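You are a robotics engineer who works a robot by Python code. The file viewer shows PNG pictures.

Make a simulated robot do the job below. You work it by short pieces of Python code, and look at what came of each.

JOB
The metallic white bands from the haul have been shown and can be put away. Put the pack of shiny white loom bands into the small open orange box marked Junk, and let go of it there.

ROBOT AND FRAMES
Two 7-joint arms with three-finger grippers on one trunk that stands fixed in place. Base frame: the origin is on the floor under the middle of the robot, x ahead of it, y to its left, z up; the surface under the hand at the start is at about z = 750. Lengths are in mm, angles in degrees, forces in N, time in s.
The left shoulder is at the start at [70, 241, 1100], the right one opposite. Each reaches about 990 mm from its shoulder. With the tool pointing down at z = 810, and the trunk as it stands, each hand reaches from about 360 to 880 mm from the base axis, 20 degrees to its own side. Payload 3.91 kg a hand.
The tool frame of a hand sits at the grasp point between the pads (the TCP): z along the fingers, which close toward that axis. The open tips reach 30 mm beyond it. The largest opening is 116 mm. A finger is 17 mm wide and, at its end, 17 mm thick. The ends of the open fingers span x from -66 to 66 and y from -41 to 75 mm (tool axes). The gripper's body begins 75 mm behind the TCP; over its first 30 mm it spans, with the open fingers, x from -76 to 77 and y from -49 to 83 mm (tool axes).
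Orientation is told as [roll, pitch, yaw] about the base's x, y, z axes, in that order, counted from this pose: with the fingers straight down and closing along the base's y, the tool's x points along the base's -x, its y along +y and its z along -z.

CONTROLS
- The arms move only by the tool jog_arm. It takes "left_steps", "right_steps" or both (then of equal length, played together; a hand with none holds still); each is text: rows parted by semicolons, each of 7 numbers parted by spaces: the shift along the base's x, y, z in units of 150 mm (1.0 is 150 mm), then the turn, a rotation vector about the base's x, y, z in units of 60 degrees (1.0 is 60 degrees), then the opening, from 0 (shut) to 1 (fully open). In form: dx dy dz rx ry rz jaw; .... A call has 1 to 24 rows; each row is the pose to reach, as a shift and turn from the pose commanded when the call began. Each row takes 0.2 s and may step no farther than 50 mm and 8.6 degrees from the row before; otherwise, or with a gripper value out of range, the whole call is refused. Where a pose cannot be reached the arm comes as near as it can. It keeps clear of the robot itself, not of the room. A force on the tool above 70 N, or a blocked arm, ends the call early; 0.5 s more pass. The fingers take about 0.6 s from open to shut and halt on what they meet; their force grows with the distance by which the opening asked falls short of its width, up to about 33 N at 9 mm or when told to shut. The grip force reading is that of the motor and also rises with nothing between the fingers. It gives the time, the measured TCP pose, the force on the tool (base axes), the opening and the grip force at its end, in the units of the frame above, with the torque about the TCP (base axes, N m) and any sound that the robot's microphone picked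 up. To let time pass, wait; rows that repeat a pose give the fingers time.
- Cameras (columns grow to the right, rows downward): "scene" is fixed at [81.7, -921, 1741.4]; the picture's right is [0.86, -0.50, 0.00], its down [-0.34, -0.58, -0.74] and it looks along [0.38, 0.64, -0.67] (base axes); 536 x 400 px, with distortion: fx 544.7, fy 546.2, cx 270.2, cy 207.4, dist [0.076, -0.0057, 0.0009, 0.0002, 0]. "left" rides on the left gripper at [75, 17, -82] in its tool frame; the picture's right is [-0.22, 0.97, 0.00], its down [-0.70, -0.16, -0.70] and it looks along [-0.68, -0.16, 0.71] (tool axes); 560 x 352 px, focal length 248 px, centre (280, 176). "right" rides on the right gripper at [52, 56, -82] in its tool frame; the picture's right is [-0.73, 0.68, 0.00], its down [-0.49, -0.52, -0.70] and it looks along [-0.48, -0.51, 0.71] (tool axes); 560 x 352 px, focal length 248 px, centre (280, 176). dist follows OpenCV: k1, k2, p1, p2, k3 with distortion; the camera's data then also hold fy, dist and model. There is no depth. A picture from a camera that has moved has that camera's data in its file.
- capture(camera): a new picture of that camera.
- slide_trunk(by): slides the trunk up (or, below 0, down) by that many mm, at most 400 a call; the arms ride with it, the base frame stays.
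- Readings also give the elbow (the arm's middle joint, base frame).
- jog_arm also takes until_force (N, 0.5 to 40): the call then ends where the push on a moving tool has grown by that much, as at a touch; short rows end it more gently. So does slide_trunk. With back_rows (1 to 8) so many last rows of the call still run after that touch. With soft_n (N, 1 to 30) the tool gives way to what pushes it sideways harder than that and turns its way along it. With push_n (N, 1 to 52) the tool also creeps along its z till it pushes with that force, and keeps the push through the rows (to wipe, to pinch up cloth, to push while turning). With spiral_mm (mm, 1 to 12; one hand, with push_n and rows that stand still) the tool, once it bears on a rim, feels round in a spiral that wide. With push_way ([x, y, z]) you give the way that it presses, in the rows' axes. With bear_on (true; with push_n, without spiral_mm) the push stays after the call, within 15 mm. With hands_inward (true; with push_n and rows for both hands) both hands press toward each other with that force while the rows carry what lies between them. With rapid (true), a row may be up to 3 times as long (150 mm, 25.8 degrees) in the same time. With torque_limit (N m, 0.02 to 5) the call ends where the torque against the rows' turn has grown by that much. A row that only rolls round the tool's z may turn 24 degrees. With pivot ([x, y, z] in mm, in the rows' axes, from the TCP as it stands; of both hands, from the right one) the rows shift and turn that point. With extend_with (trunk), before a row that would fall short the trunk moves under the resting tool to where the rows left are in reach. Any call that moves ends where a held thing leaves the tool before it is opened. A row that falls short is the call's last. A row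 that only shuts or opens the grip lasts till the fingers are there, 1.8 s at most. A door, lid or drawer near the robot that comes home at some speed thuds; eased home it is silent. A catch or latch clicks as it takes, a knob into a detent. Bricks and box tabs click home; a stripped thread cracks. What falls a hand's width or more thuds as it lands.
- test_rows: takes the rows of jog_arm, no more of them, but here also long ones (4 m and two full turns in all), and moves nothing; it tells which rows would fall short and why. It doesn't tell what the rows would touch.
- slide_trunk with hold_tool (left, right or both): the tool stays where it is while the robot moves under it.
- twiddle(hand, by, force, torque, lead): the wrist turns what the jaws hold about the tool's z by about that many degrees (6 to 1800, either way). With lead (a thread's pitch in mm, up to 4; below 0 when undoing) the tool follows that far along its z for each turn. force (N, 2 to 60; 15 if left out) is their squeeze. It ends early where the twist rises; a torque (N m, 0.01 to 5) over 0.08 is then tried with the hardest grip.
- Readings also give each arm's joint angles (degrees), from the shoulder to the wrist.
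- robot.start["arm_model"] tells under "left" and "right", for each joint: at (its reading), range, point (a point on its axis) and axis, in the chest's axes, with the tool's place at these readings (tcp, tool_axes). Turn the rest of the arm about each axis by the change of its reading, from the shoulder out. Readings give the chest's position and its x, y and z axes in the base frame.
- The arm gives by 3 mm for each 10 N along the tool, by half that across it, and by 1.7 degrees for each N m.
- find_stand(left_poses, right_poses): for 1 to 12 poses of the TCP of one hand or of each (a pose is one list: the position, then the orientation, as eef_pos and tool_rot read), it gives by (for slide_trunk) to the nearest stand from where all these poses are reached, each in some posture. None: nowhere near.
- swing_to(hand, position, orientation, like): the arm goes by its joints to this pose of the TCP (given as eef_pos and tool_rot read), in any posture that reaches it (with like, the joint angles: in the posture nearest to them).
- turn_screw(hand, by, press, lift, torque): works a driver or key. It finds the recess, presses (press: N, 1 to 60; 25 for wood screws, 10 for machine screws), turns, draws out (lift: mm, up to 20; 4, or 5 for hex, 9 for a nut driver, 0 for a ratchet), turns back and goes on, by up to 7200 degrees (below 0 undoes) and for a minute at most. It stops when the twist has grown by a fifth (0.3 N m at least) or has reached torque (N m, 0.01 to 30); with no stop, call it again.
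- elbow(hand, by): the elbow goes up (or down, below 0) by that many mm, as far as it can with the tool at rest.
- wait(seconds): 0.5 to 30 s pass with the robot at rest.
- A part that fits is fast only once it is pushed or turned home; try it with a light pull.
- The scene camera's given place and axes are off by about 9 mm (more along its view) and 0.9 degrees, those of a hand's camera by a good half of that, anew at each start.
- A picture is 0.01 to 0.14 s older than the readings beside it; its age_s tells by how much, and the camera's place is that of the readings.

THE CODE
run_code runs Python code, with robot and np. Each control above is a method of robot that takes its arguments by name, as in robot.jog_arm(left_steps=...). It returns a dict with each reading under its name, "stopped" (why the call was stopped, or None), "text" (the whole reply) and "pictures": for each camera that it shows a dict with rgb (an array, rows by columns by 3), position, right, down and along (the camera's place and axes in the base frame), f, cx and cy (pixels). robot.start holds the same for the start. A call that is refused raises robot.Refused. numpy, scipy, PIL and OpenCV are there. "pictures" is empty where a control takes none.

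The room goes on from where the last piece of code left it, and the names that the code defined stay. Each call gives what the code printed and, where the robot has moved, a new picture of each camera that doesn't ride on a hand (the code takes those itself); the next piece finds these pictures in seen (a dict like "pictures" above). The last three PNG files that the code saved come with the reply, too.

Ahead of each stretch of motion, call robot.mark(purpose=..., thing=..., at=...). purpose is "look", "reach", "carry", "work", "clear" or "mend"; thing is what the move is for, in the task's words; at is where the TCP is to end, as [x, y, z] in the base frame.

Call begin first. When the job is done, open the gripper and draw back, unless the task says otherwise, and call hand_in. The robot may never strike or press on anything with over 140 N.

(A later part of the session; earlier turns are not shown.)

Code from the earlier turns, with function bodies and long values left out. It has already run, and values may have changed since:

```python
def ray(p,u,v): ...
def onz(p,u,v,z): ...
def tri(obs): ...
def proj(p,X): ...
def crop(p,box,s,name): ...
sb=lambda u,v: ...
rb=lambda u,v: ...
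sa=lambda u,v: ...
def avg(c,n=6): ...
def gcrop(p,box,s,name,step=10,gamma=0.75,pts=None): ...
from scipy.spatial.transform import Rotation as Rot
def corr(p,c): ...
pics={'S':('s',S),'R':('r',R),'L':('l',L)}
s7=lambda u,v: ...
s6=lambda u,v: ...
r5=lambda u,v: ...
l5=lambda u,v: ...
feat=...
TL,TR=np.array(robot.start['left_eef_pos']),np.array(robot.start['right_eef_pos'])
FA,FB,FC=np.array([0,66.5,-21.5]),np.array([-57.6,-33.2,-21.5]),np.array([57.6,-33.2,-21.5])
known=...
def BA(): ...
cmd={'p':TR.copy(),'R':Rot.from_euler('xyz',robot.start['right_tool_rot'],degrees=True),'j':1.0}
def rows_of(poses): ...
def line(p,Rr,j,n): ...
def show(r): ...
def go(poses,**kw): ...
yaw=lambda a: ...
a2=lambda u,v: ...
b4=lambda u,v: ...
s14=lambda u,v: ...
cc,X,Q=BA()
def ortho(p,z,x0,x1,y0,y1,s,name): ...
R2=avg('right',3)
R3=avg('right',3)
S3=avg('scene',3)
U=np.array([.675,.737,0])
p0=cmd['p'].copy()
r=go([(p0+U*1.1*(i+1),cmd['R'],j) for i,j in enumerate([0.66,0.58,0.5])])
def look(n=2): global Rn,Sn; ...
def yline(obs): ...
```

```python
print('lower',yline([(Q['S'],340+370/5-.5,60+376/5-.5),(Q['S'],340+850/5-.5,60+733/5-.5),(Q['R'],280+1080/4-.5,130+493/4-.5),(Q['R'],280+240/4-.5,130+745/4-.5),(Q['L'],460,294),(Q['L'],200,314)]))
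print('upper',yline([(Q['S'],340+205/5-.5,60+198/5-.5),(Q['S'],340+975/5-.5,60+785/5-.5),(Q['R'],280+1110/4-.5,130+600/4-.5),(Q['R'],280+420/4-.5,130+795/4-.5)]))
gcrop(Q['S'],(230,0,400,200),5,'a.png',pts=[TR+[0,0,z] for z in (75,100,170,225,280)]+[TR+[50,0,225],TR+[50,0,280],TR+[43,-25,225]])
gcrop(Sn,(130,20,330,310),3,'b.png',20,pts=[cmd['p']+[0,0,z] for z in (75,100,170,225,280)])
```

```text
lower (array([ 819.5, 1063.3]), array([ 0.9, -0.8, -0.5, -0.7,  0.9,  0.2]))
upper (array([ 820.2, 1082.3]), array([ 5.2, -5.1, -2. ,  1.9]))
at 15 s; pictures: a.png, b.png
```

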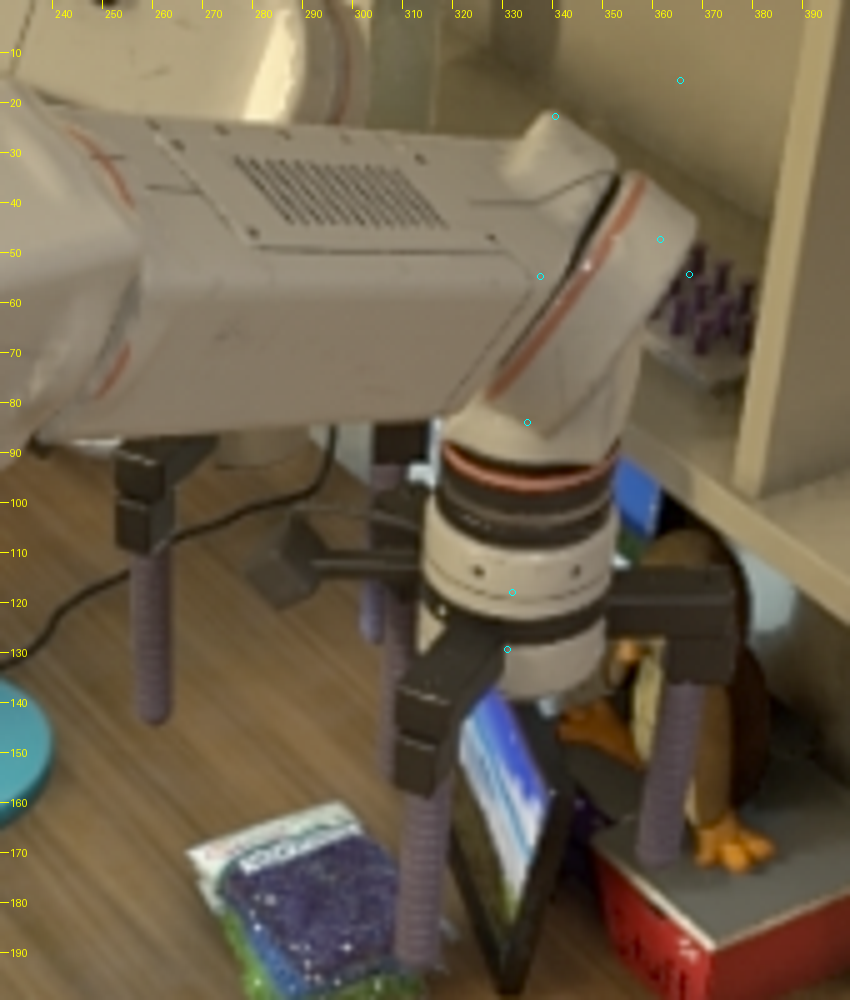

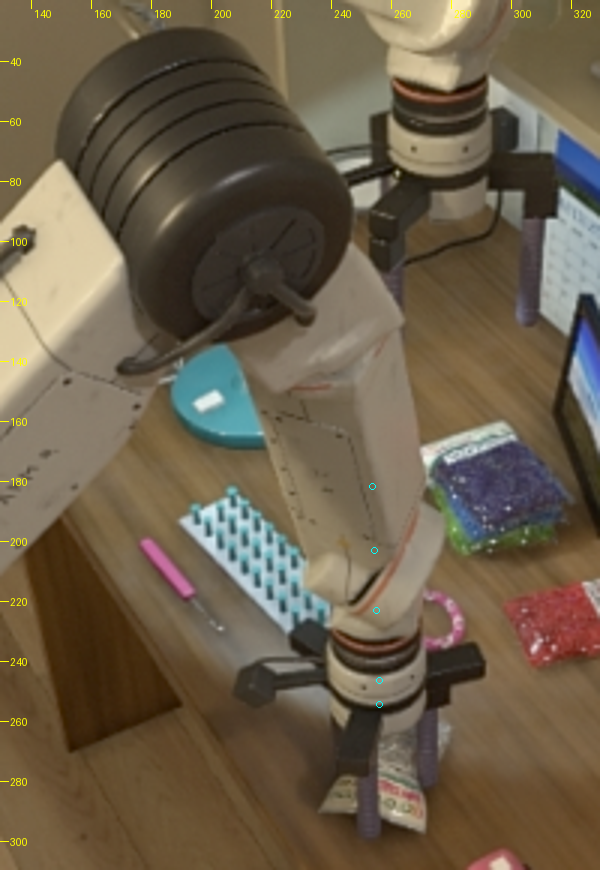

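```python
Rfin=Rot.from_euler('y',-60,degrees=True)*yaw(150)
print(Rfin.as_euler('xyz',degrees=True),(Rfin*cmd['R'].inv()).magnitude()*57.3)
t=robot.test_rows(right_steps=rows_of([(cmd['p']+[0,0,70],cmd['R'],.44),([740,-328,930],Rfin,.44),([715,-328,858],Rfin,.44)]));print(t['text'])
robot.mark(purpose='carry',thing='pack of shiny white loom bands',at=[718,-328,858])
p0=cmd['p'].copy()
ps=[(p0+U*1.7,cmd['R'],.44),(p0+U*1.7+[0,0,.6],cmd['R'],.44)]+[(p0+U*1.7+[0.1*h,-0.04*h,h],cmd['R'],.44) for h in (3,12,28,45,55)]
r=go(ps)
look()
gcrop(Rn,(0,0,560,352),2,'a.png',50)
gcrop(Sn,(205,190,315,305),8,'b.png')
```

```text
[-40.89339465  48.59037789 130.89339465] 138.93002623438366
every row is in reach
t: 16.9
right_eef_pos: [466.3, -211.4, 836.5]
right_tool_rot: [0.3, -0.1, 17.8]
right_force: [-0.2, 0.6, -0.1]
right_wrist_torque: [0.03, 0.01, 0.0]
right_gripper_width: 51.2
right_grip_force: 1.3
right_joint angles: [148.7, 16.1, 12.2, 127.4, -33.3, -34.8, 31.8]
right_elbow: [283.2, -340.9, 1388.5]
right joints allow a turn about the tool's z of: [170.0, -240.0]
trunk travel left (down, up): [-637.0, 203.0]
chest position: [5.5, -1.6, 1098.2]
at 17 s; pictures: scene, a.png, b.png
```

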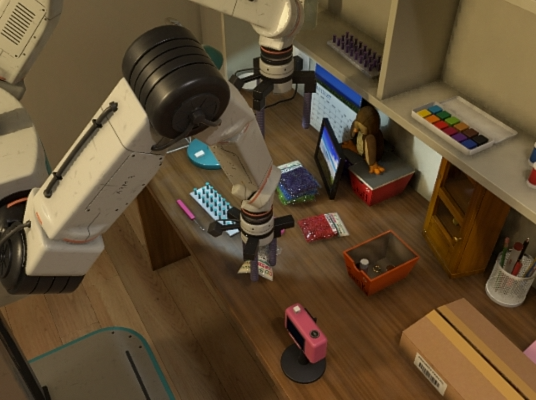

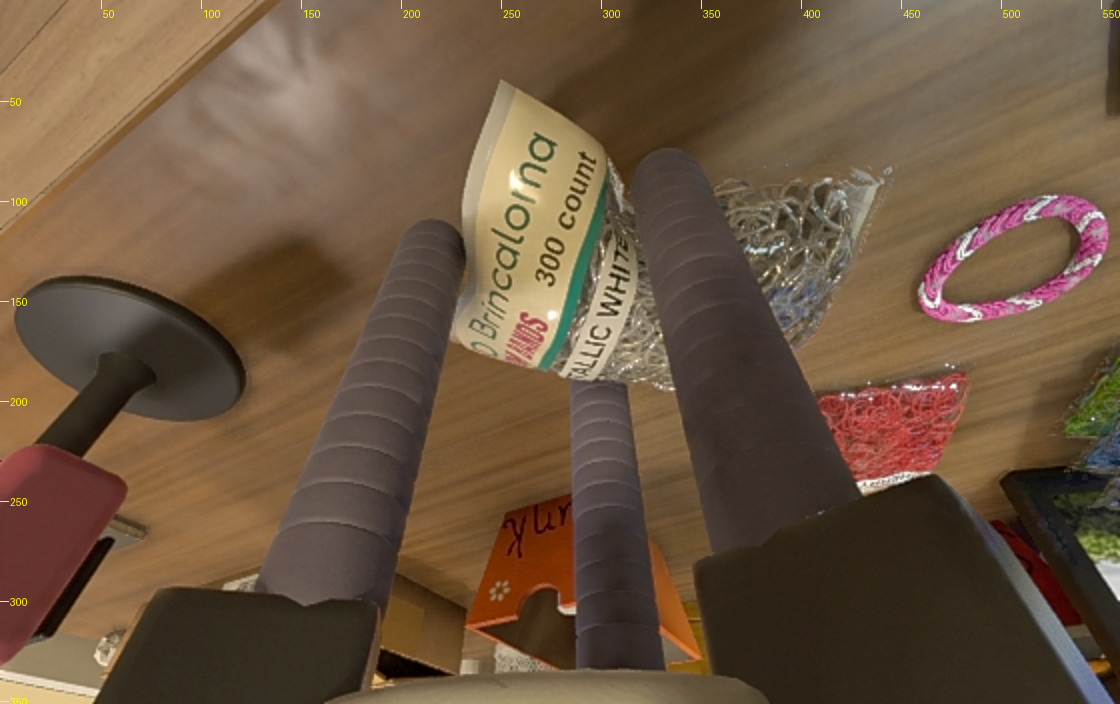

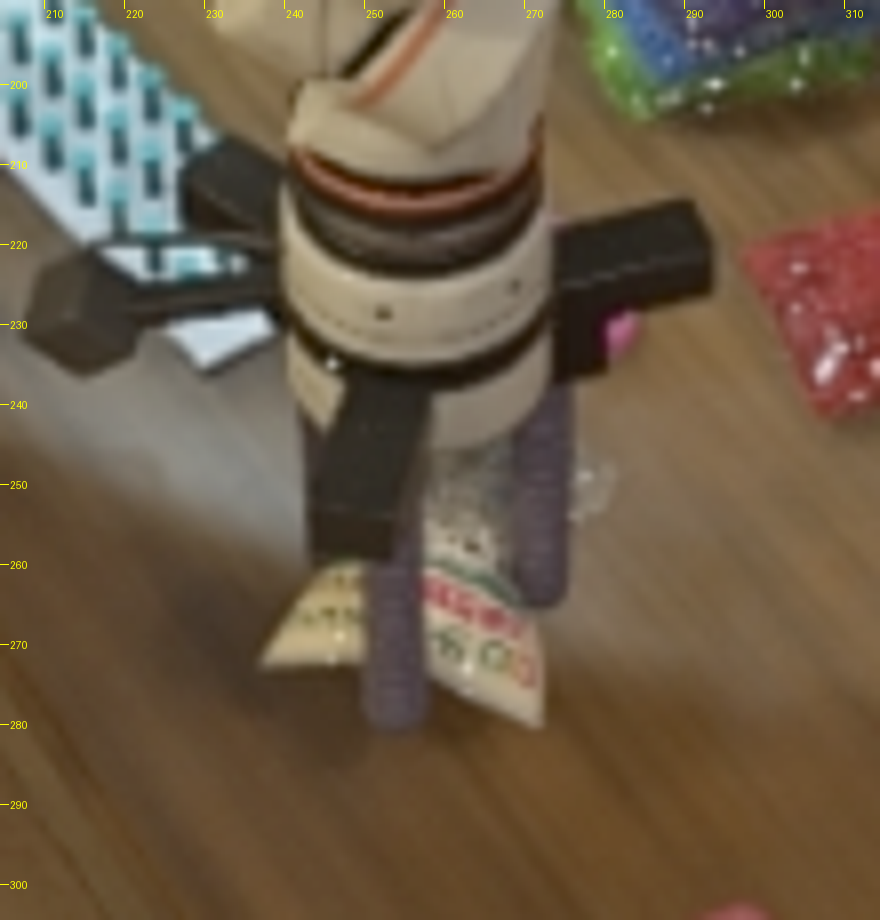

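```python
def RT(al,ps_): return Rot.from_euler('y',-al,degrees=True)*yaw(ps_)
n=21
w=np.minimum(np.minimum(np.arange(n)+.7,np.arange(n)[::-1]+.5)/4,1);s=np.cumsum(w)/w.sum()
p0=cmd['p'].copy();p1=np.array([742,-328.3,935]);y0=17.7
ps=[]
for si in s:
    p=p0+(p1-p0)*si;p[2]=p0[2]+(p1[2]-p0[2])*(1-(1-si)**2.5)
    ps.append((p,RT(55*si,y0+(150-y0)*si),.44))
print(max(np.degrees((ps[i][1]*ps[i-1][1].inv()).magnitude()) for i in range(1,n)))
t=robot.test_rows(right_steps=rows_of(ps));print(t['text'])
if 'every row is in reach' in t['text']:
    r=go(ps)
    look();Ln=corr(avg('left',2),cc['l'])
    rim=[X[k] for k in ['nl','fl','fr','nr','bottle']]
    gcrop(Rn,(0,0,560,352),2,'a.png',50,pts=rim)
    gcrop(Sn,(320,170,450,300),8,'b.png',pts=rim)
    gcrop(Ln,(0,80,250,300),4,'c.png',20,pts=rim)
```

```text
8.329134213584245
every row is in reach
t: 21.5
right_eef_pos: [741.4, -328.9, 934.8]
right_tool_rot: [-35.1, 44.9, 135.2]
right_force: [1.0, 0.5, -0.1]
right_wrist_torque: [0.01, 0.02, 0.03]
right_gripper_width: 51.2
right_grip_force: 0.6
right_joint angles: [140.9, 39.7, 16.0, 109.5, -140.5, -30.2, -32.1]
right_elbow: [280.3, -472.6, 1302.4]
right joints allow a turn about the tool's z of: [240.0, -170.0]
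trunk travel left (down, up): [-637.0, 203.0]
chest position: [4.2, -2.4, 1098.9]
at 22 s; pictures: scene, a.png, b.png, c.png
```

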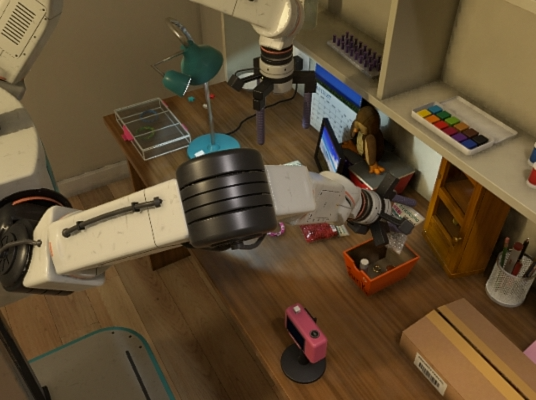

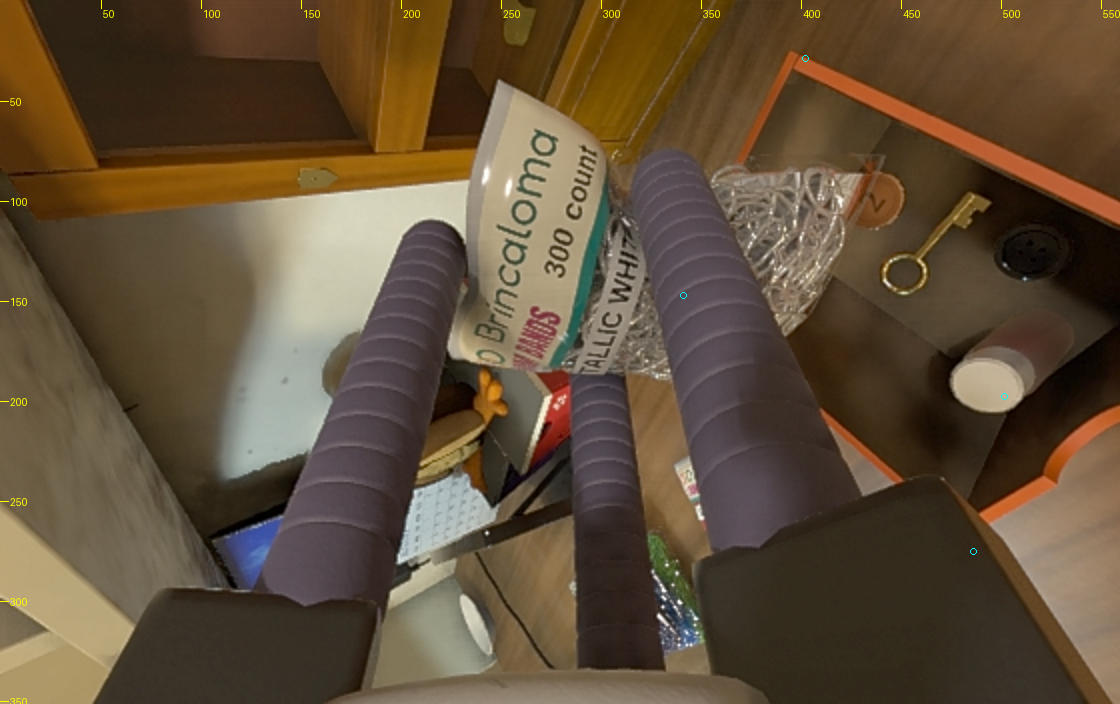

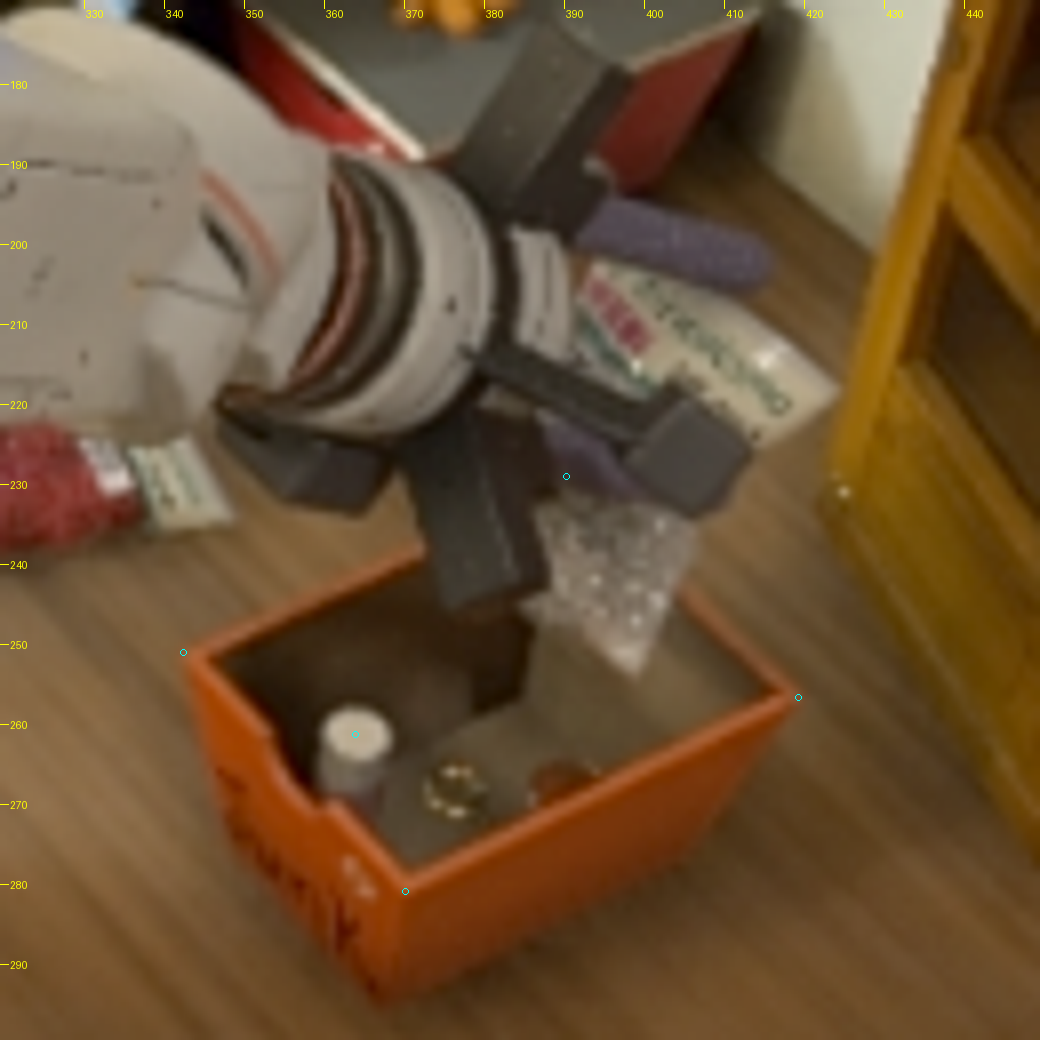

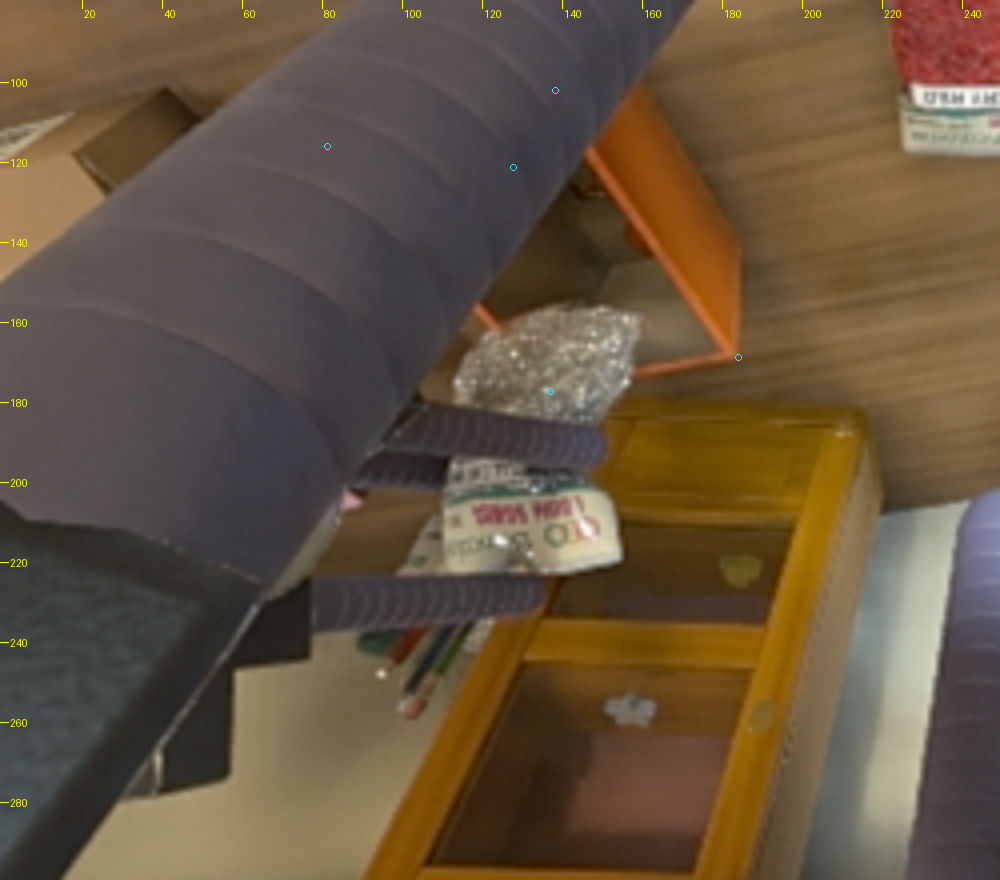

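```python
R5,S5,L5=avg('right',2),avg('scene',2),avg('left',2)
pics.update(R5=('r',R5),S5=('s',S5),L5=('l',L5),R2=('r',R2))
e2=lambda u,v:('R5',u/2-.5,v/2-.5)
e8=lambda u,v:('S5',320+u/8-.5,170+v/8-.5)
e4=lambda u,v:('L5',u/4-.5,80+v/4-.5)
feat['fr'].append(e2(792,50));feat['bottle'].append(e2(987,385));feat['ring'].append(e2(904,273))
feat['notch']=[e2(1058,486),e8(272,733),r5(387,451)]
feat['h1'].append(('R2',532/2-.5,69/2-.5));feat['h2'].append(('R2',480/2-.5,356/2-.5))
feat['pb_r']=[e2(886,154),e8(636,680)]
feat['ph_r']=[e2(498,79),e8(840,387)]
feat['silver']=[e4(631,710),('R',280+294/4-.5,130+441/4-.5)]
T=np.array(r['right_eef_pos']);Rt=Rot.from_euler('xyz',r['right_tool_rot'],degrees=True);k=(51.2/2+8.5)/66.5
fg=lambda F:T+Rt.apply(F*[k,k,1])
known+=[(fg(FB),e8(742,261),1),(fg(FB),e4(525,595),1.5),(fg(FC),e4(585,446),1.5)]
cc,X,Q=BA()
print('fingers',[fg(F).round(1) for F in (FA,FB,FC)])
for y in (-285,-290,-295):
    o,d=ray(Q['L5'],*e4(644,316)[1:]);o2,d2=ray(Q['L5'],*e4(623,564)[1:]);print((o+d*(y-o[1])/d[1]).round(1),(o2+d2*(y-o2[1])/d2[1]).round(1))
for q in [(797,68),(1118,228),(890,478),(822,415),(980,512)]: print(onz(Q['R5'],*e2(*q)[1:],X['fr'][2]).round(1))
gcrop(Q['R5'],(330,10,560,280),4,'a.png',20,pts=[X[k] for k in ['nl','fl','fr','nr','bottle','pb_r']])
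gcrop(Q['L5'],(95,135,185,240),9,'b.png',pts=[X[k] for k in ['pb_r','ph_r']])
```

```text
cost 26.430153761752656 {'s': array([-1.95,  3.48, 10.07, -0.85,  0.23,  0.18]), 'r': array([-2.18,  2.23, -1.82,  0.14,  0.5 ,  0.23]), 'l': array([  3.15,  -0.27, -10.23,  -0.59,  -0.37,   0.33])}
nl [ 649.  -277.8  824.9] [0.4, 0.2]
fl [ 786.1 -278.4  825.6] [0.1, 0.4, 0.3, 0.5]
fr [ 786.1 -378.1  824.6] [0.4, 0.3, 0.2, 0.1]
nr [ 648.8 -377.5  825.1] [0.6, 0.5, 0.4]
bottle [ 678.1 -321.   815.6] [0.1, 0.3, 0.1]
ring [ 727.8 -314.2  755.9] [0.2, 0.3, 0.2]
red1 [ 741.5 -190.1  752.9] [0.5, 0.3, 0.4, 0.5]
red2 [ 763.7 -106.   750.9] [0.2, 0.3, 0.2]
yel [ 918.2 -344.6  843.2] [0.2, 0.2]
stuff [ 835.5 -148.3  828.8] [0.3, 0.2, 0.1]
card1 [ 800.5 -499.7  806.6] [0.1, 0.1]
card2 [ 635.  -499.2  805.7] [0.3, 0.5, 0.2]
btn [ 446.2 -397.6  889.2] [0.0, 0.0]
dial [ 446.7 -458.   884.1] [0.1, 0.0]
knob [ 846.9 -408.2  878.2] [0.1, 0.1]
h1 [ 416.1 -198.9  748.2] [0.4, 0.6, 0.3]
h2 [ 480.3 -258.6  750.5] [0.2, 0.5, 0.3]
g1 [ 434.6 -178.4  759.1] [1.9, 0.1]
g2 [ 498.3 -235.   755.2] [0.3, 0.1]
O [ 475.4 -237.1  757.6] [0.3, 0.1]
bnr [ 662.9 -364.3  750.3] [0.2, 0.1]
notch [ 649.1 -313.8  825.9] [0.1, 1.3, 0.2]
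pb_r [ 731.6 -370.9  855.2] [0.1, 1.6]
ph_r [ 781.1 -368.3  937.7] [0.0, 0.2]
silver [ 909.4 -373.6  927. ] [0.0, 0.0]
[0.6, 0.5, 0.7, 1.1, 6.8, 4.7, 1.8, 8.3, 0.8, 2.0, 1.3, 1.1, 2.0, 0.9]
fingers [array([ 749.1, -358.4,  908.5]), array([ 778.7, -328.9,  950.1]), array([ 749. , -299.4,  908.4])]
[ 734.6 -285.   852.2] [ 777.  -285.   945.3]
[ 738.9 -290.   846.1] [ 782.1 -290.   941. ]
[ 743.1 -295.   840. ] [ 787.2 -295.   936.8]
[ 781.6 -374.3  824.6]
[ 686.5 -372.8  824.6]
[ 675.  -278.4  824.6]
[ 704.8 -279.6  824.6]
[ 652.9 -291.   824.6]
at 22 s; pictures: a.png, b.png
```

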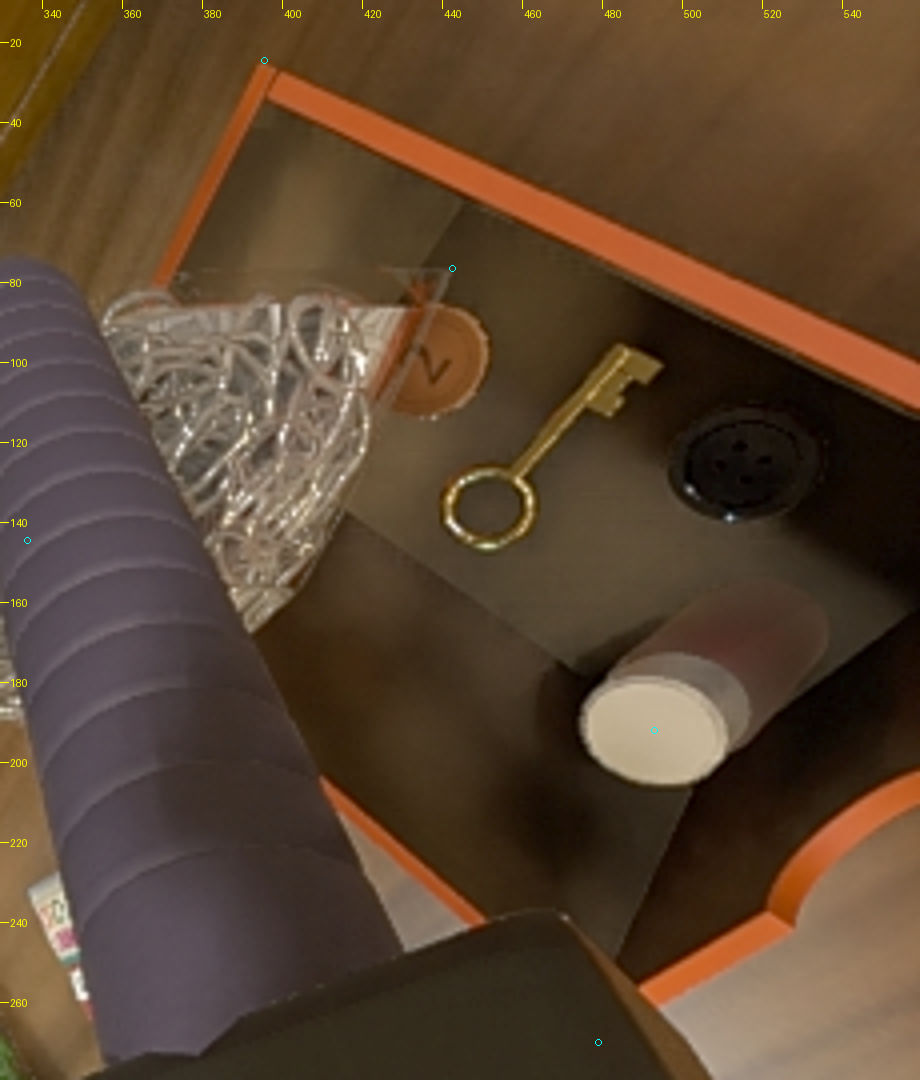

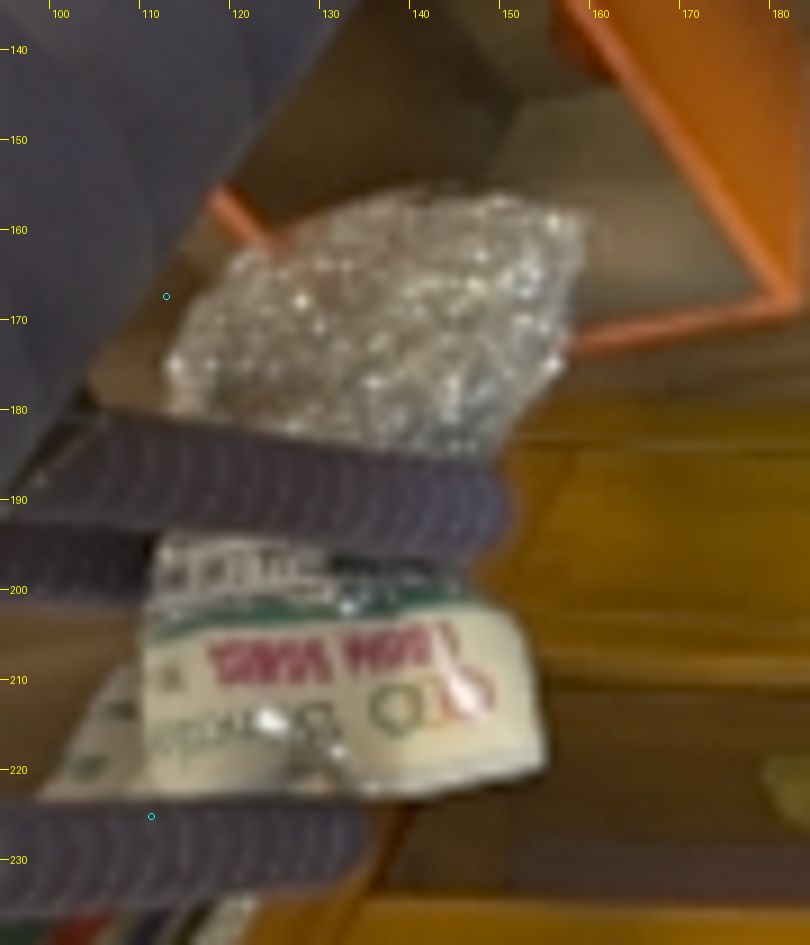

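```python
p0=cmd['p'].copy()
r=go(line(p0+[-9,0.8,-42],cmd['R'],.44,6))
def look3():
    global Ln
    look();Ln=corr(avg('left',2),cc['l'])
    rim=[X[k] for k in ['nl','fl','fr','nr','bottle','ring']]
    gcrop(Rn,(0,0,560,352),2,'a.png',50,pts=rim)
    gcrop(Sn,(320,180,450,310),8,'b.png',pts=rim)
    gcrop(Ln,(80,90,220,230),7,'c.png',20,pts=rim)
look3()
```

```text
t: 23.4
right_eef_pos: [732.6, -325.9, 892.2]
right_tool_rot: [-35.2, 44.8, 135.1]
right_force: [0.4, -0.1, 0.1]
right_wrist_torque: [0.0, -0.02, 0.01]
right_gripper_width: 51.2
right_grip_force: 0.9
right_joint angles: [134.6, 43.5, 19.4, 110.3, -146.1, -35.0, -28.5]
right_elbow: [287.5, -486.5, 1272.3]
right joints allow a turn about the tool's z of: [240.0, -170.0]
trunk travel left (down, up): [-637.0, 203.0]
chest position: [4.2, -2.4, 1098.9]
at 23 s; pictures: scene, a.png, b.png, c.png
```

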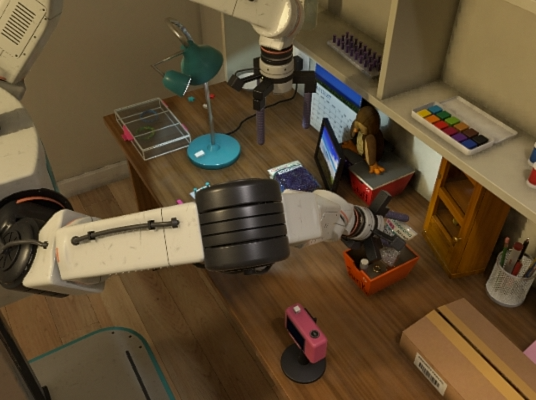

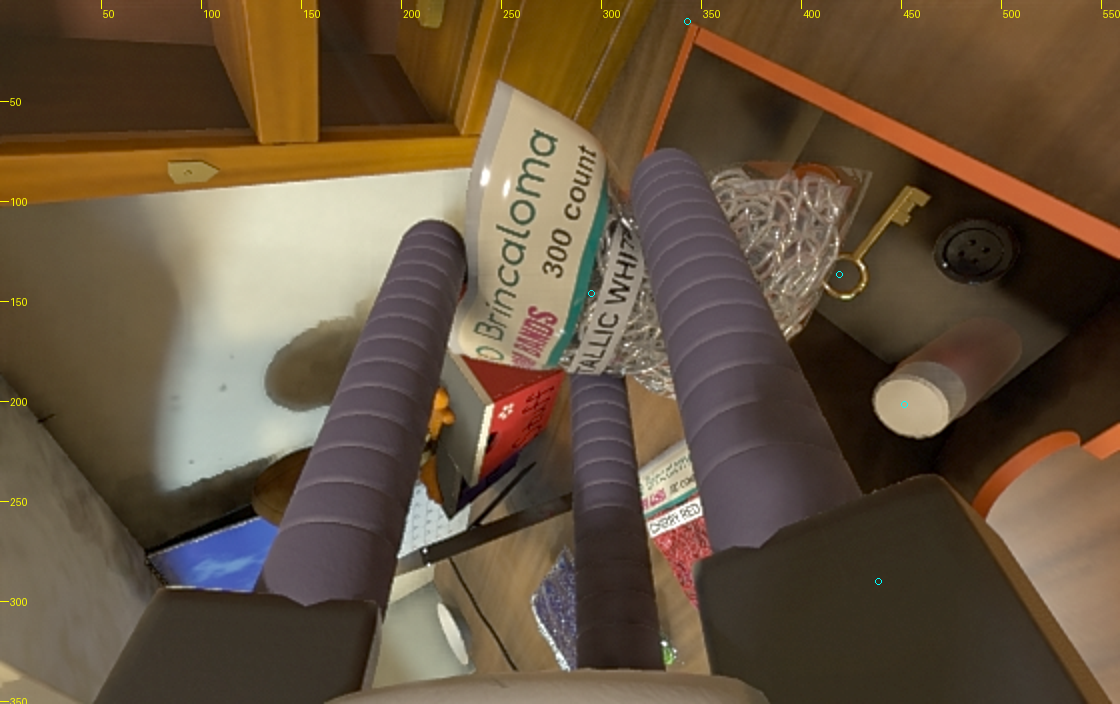

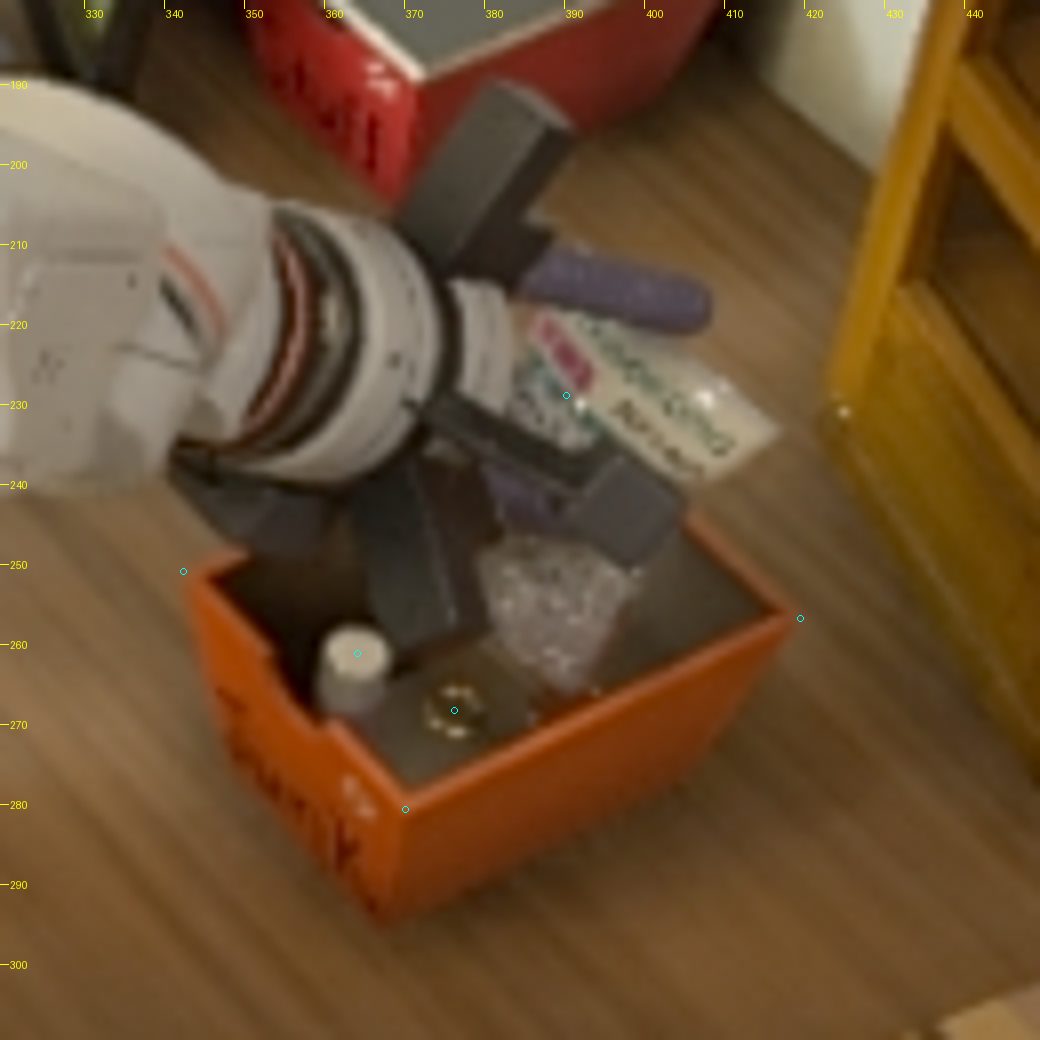

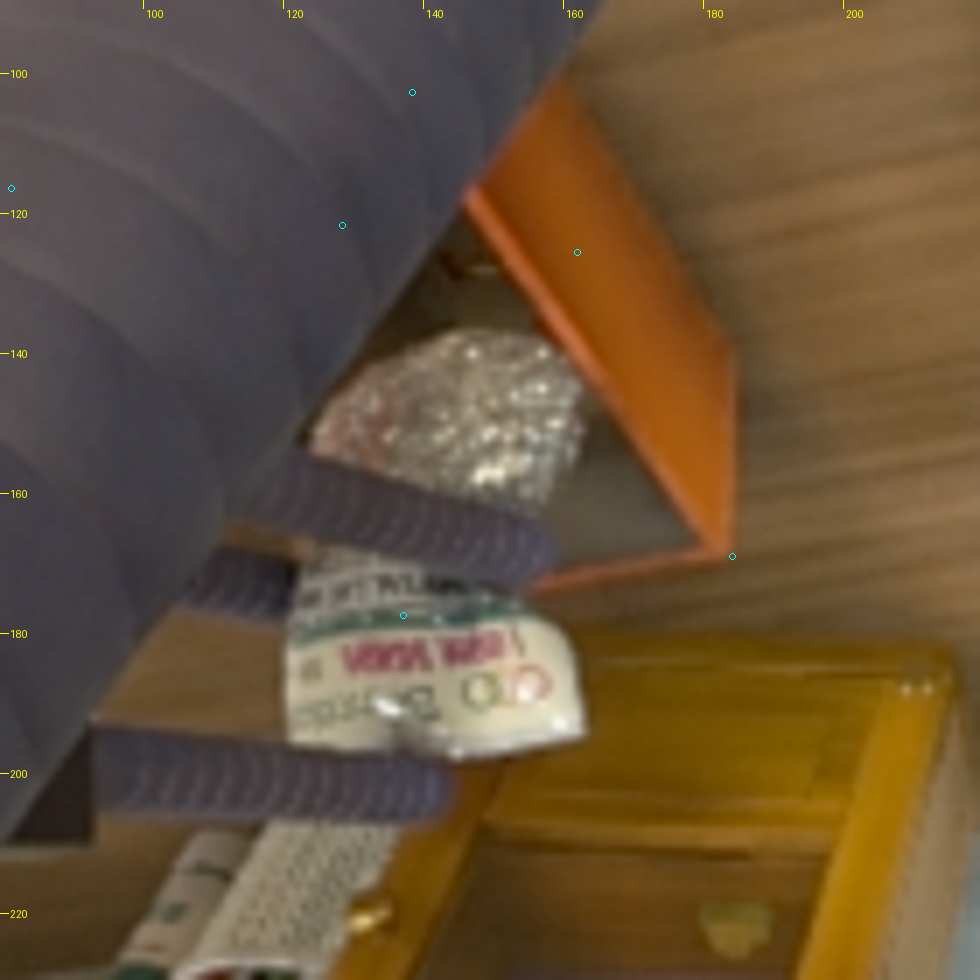

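```python
robot.mark(purpose='carry',thing='pack of shiny white loom bands',at=[738,-327.5,863])
r=go(line([738,-327.5,863.3],RT(40,150),.44,7))
look3()
```

```text
t: 25.3
right_eef_pos: [738.1, -326.7, 863.0]
right_tool_rot: [-23.0, 33.6, 142.8]
right_force: [1.3, 0.1, -0.4]
right_wrist_torque: [-0.01, -0.01, 0.0]
right_gripper_width: 51.2
right_grip_force: 0.4
right_joint angles: [136.7, 21.6, 4.8, 101.8, -125.7, -10.4, -39.4]
right_elbow: [330.6, -376.1, 1327.6]
right joints allow a turn about the tool's z of: [250.0, -170.0]
trunk travel left (down, up): [-637.0, 203.0]
chest position: [4.2, -2.1, 1098.9]
at 25 s; pictures: scene, a.png, b.png, c.png
```

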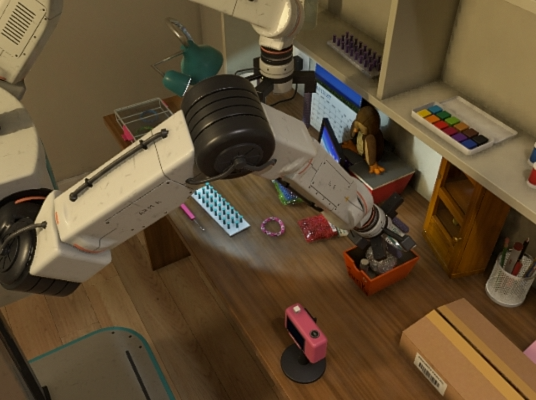

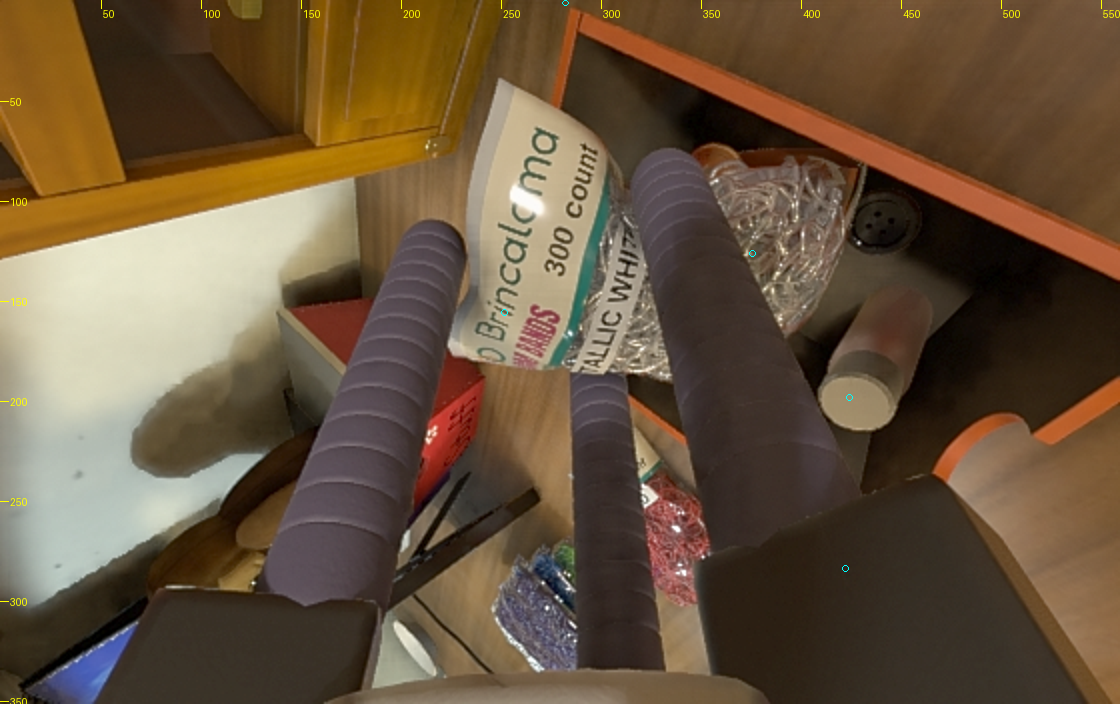

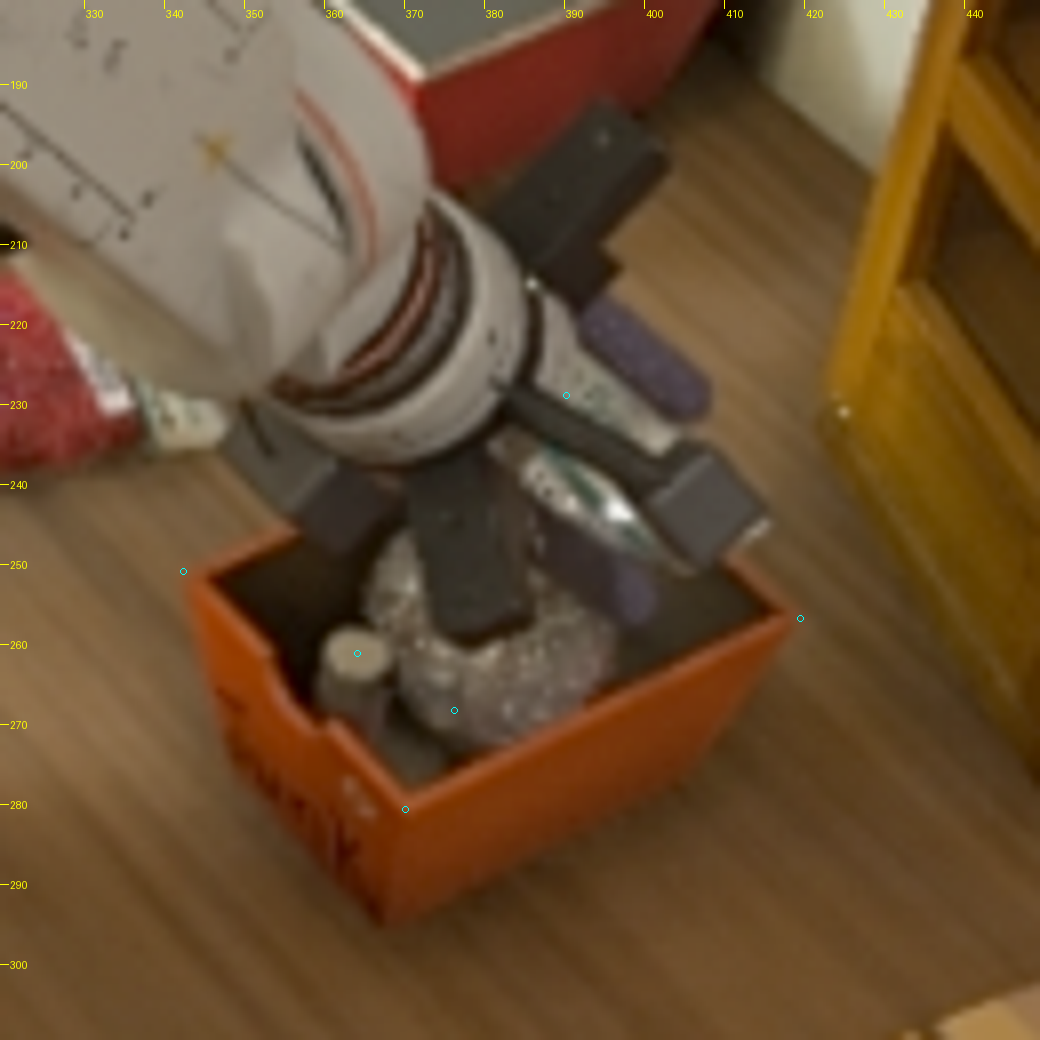

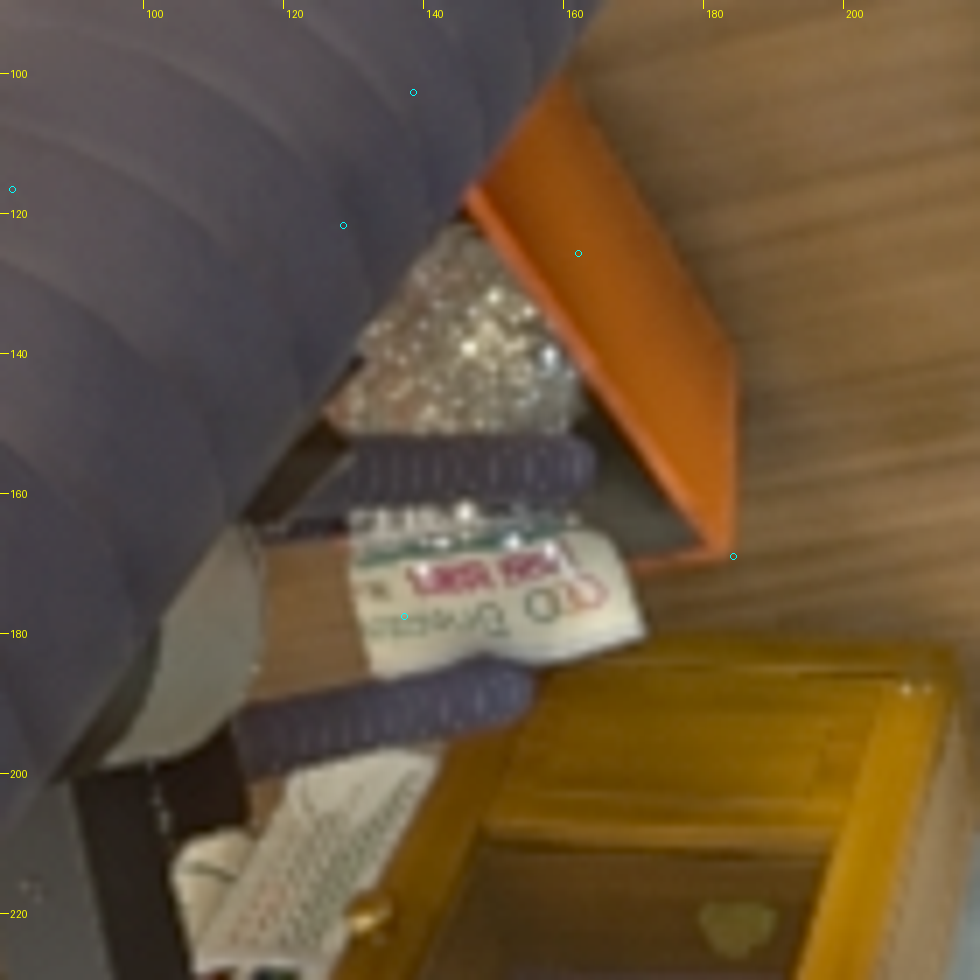

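```python
robot.mark(purpose='carry',thing='pack of shiny white loom bands',at=[739,-327.7,837])
r=go(line([739,-327.7,837],RT(40,150),.44,6),until_force=5)
print(r['stopped'])
look3()
```

```text
t: 27.1
right_eef_pos: [737.8, -325.7, 838.1]
right_tool_rot: [-23.0, 33.6, 142.8]
right_force: [-0.4, 0.1, 0.6]
right_wrist_torque: [0.01, 0.0, 0.0]
right_gripper_width: 51.2
right_grip_force: 0.5
right_joint angles: [133.0, 25.2, 8.3, 101.2, -128.1, -14.7, -38.5]
right_elbow: [336.5, -394.3, 1304.4]
right joints allow a turn about the tool's z of: [250.0, -170.0]
trunk travel left (down, up): [-637.0, 203.0]
chest position: [4.3, -2.1, 1098.9]
None
at 27 s; pictures: scene, a.png, b.png, c.png
```

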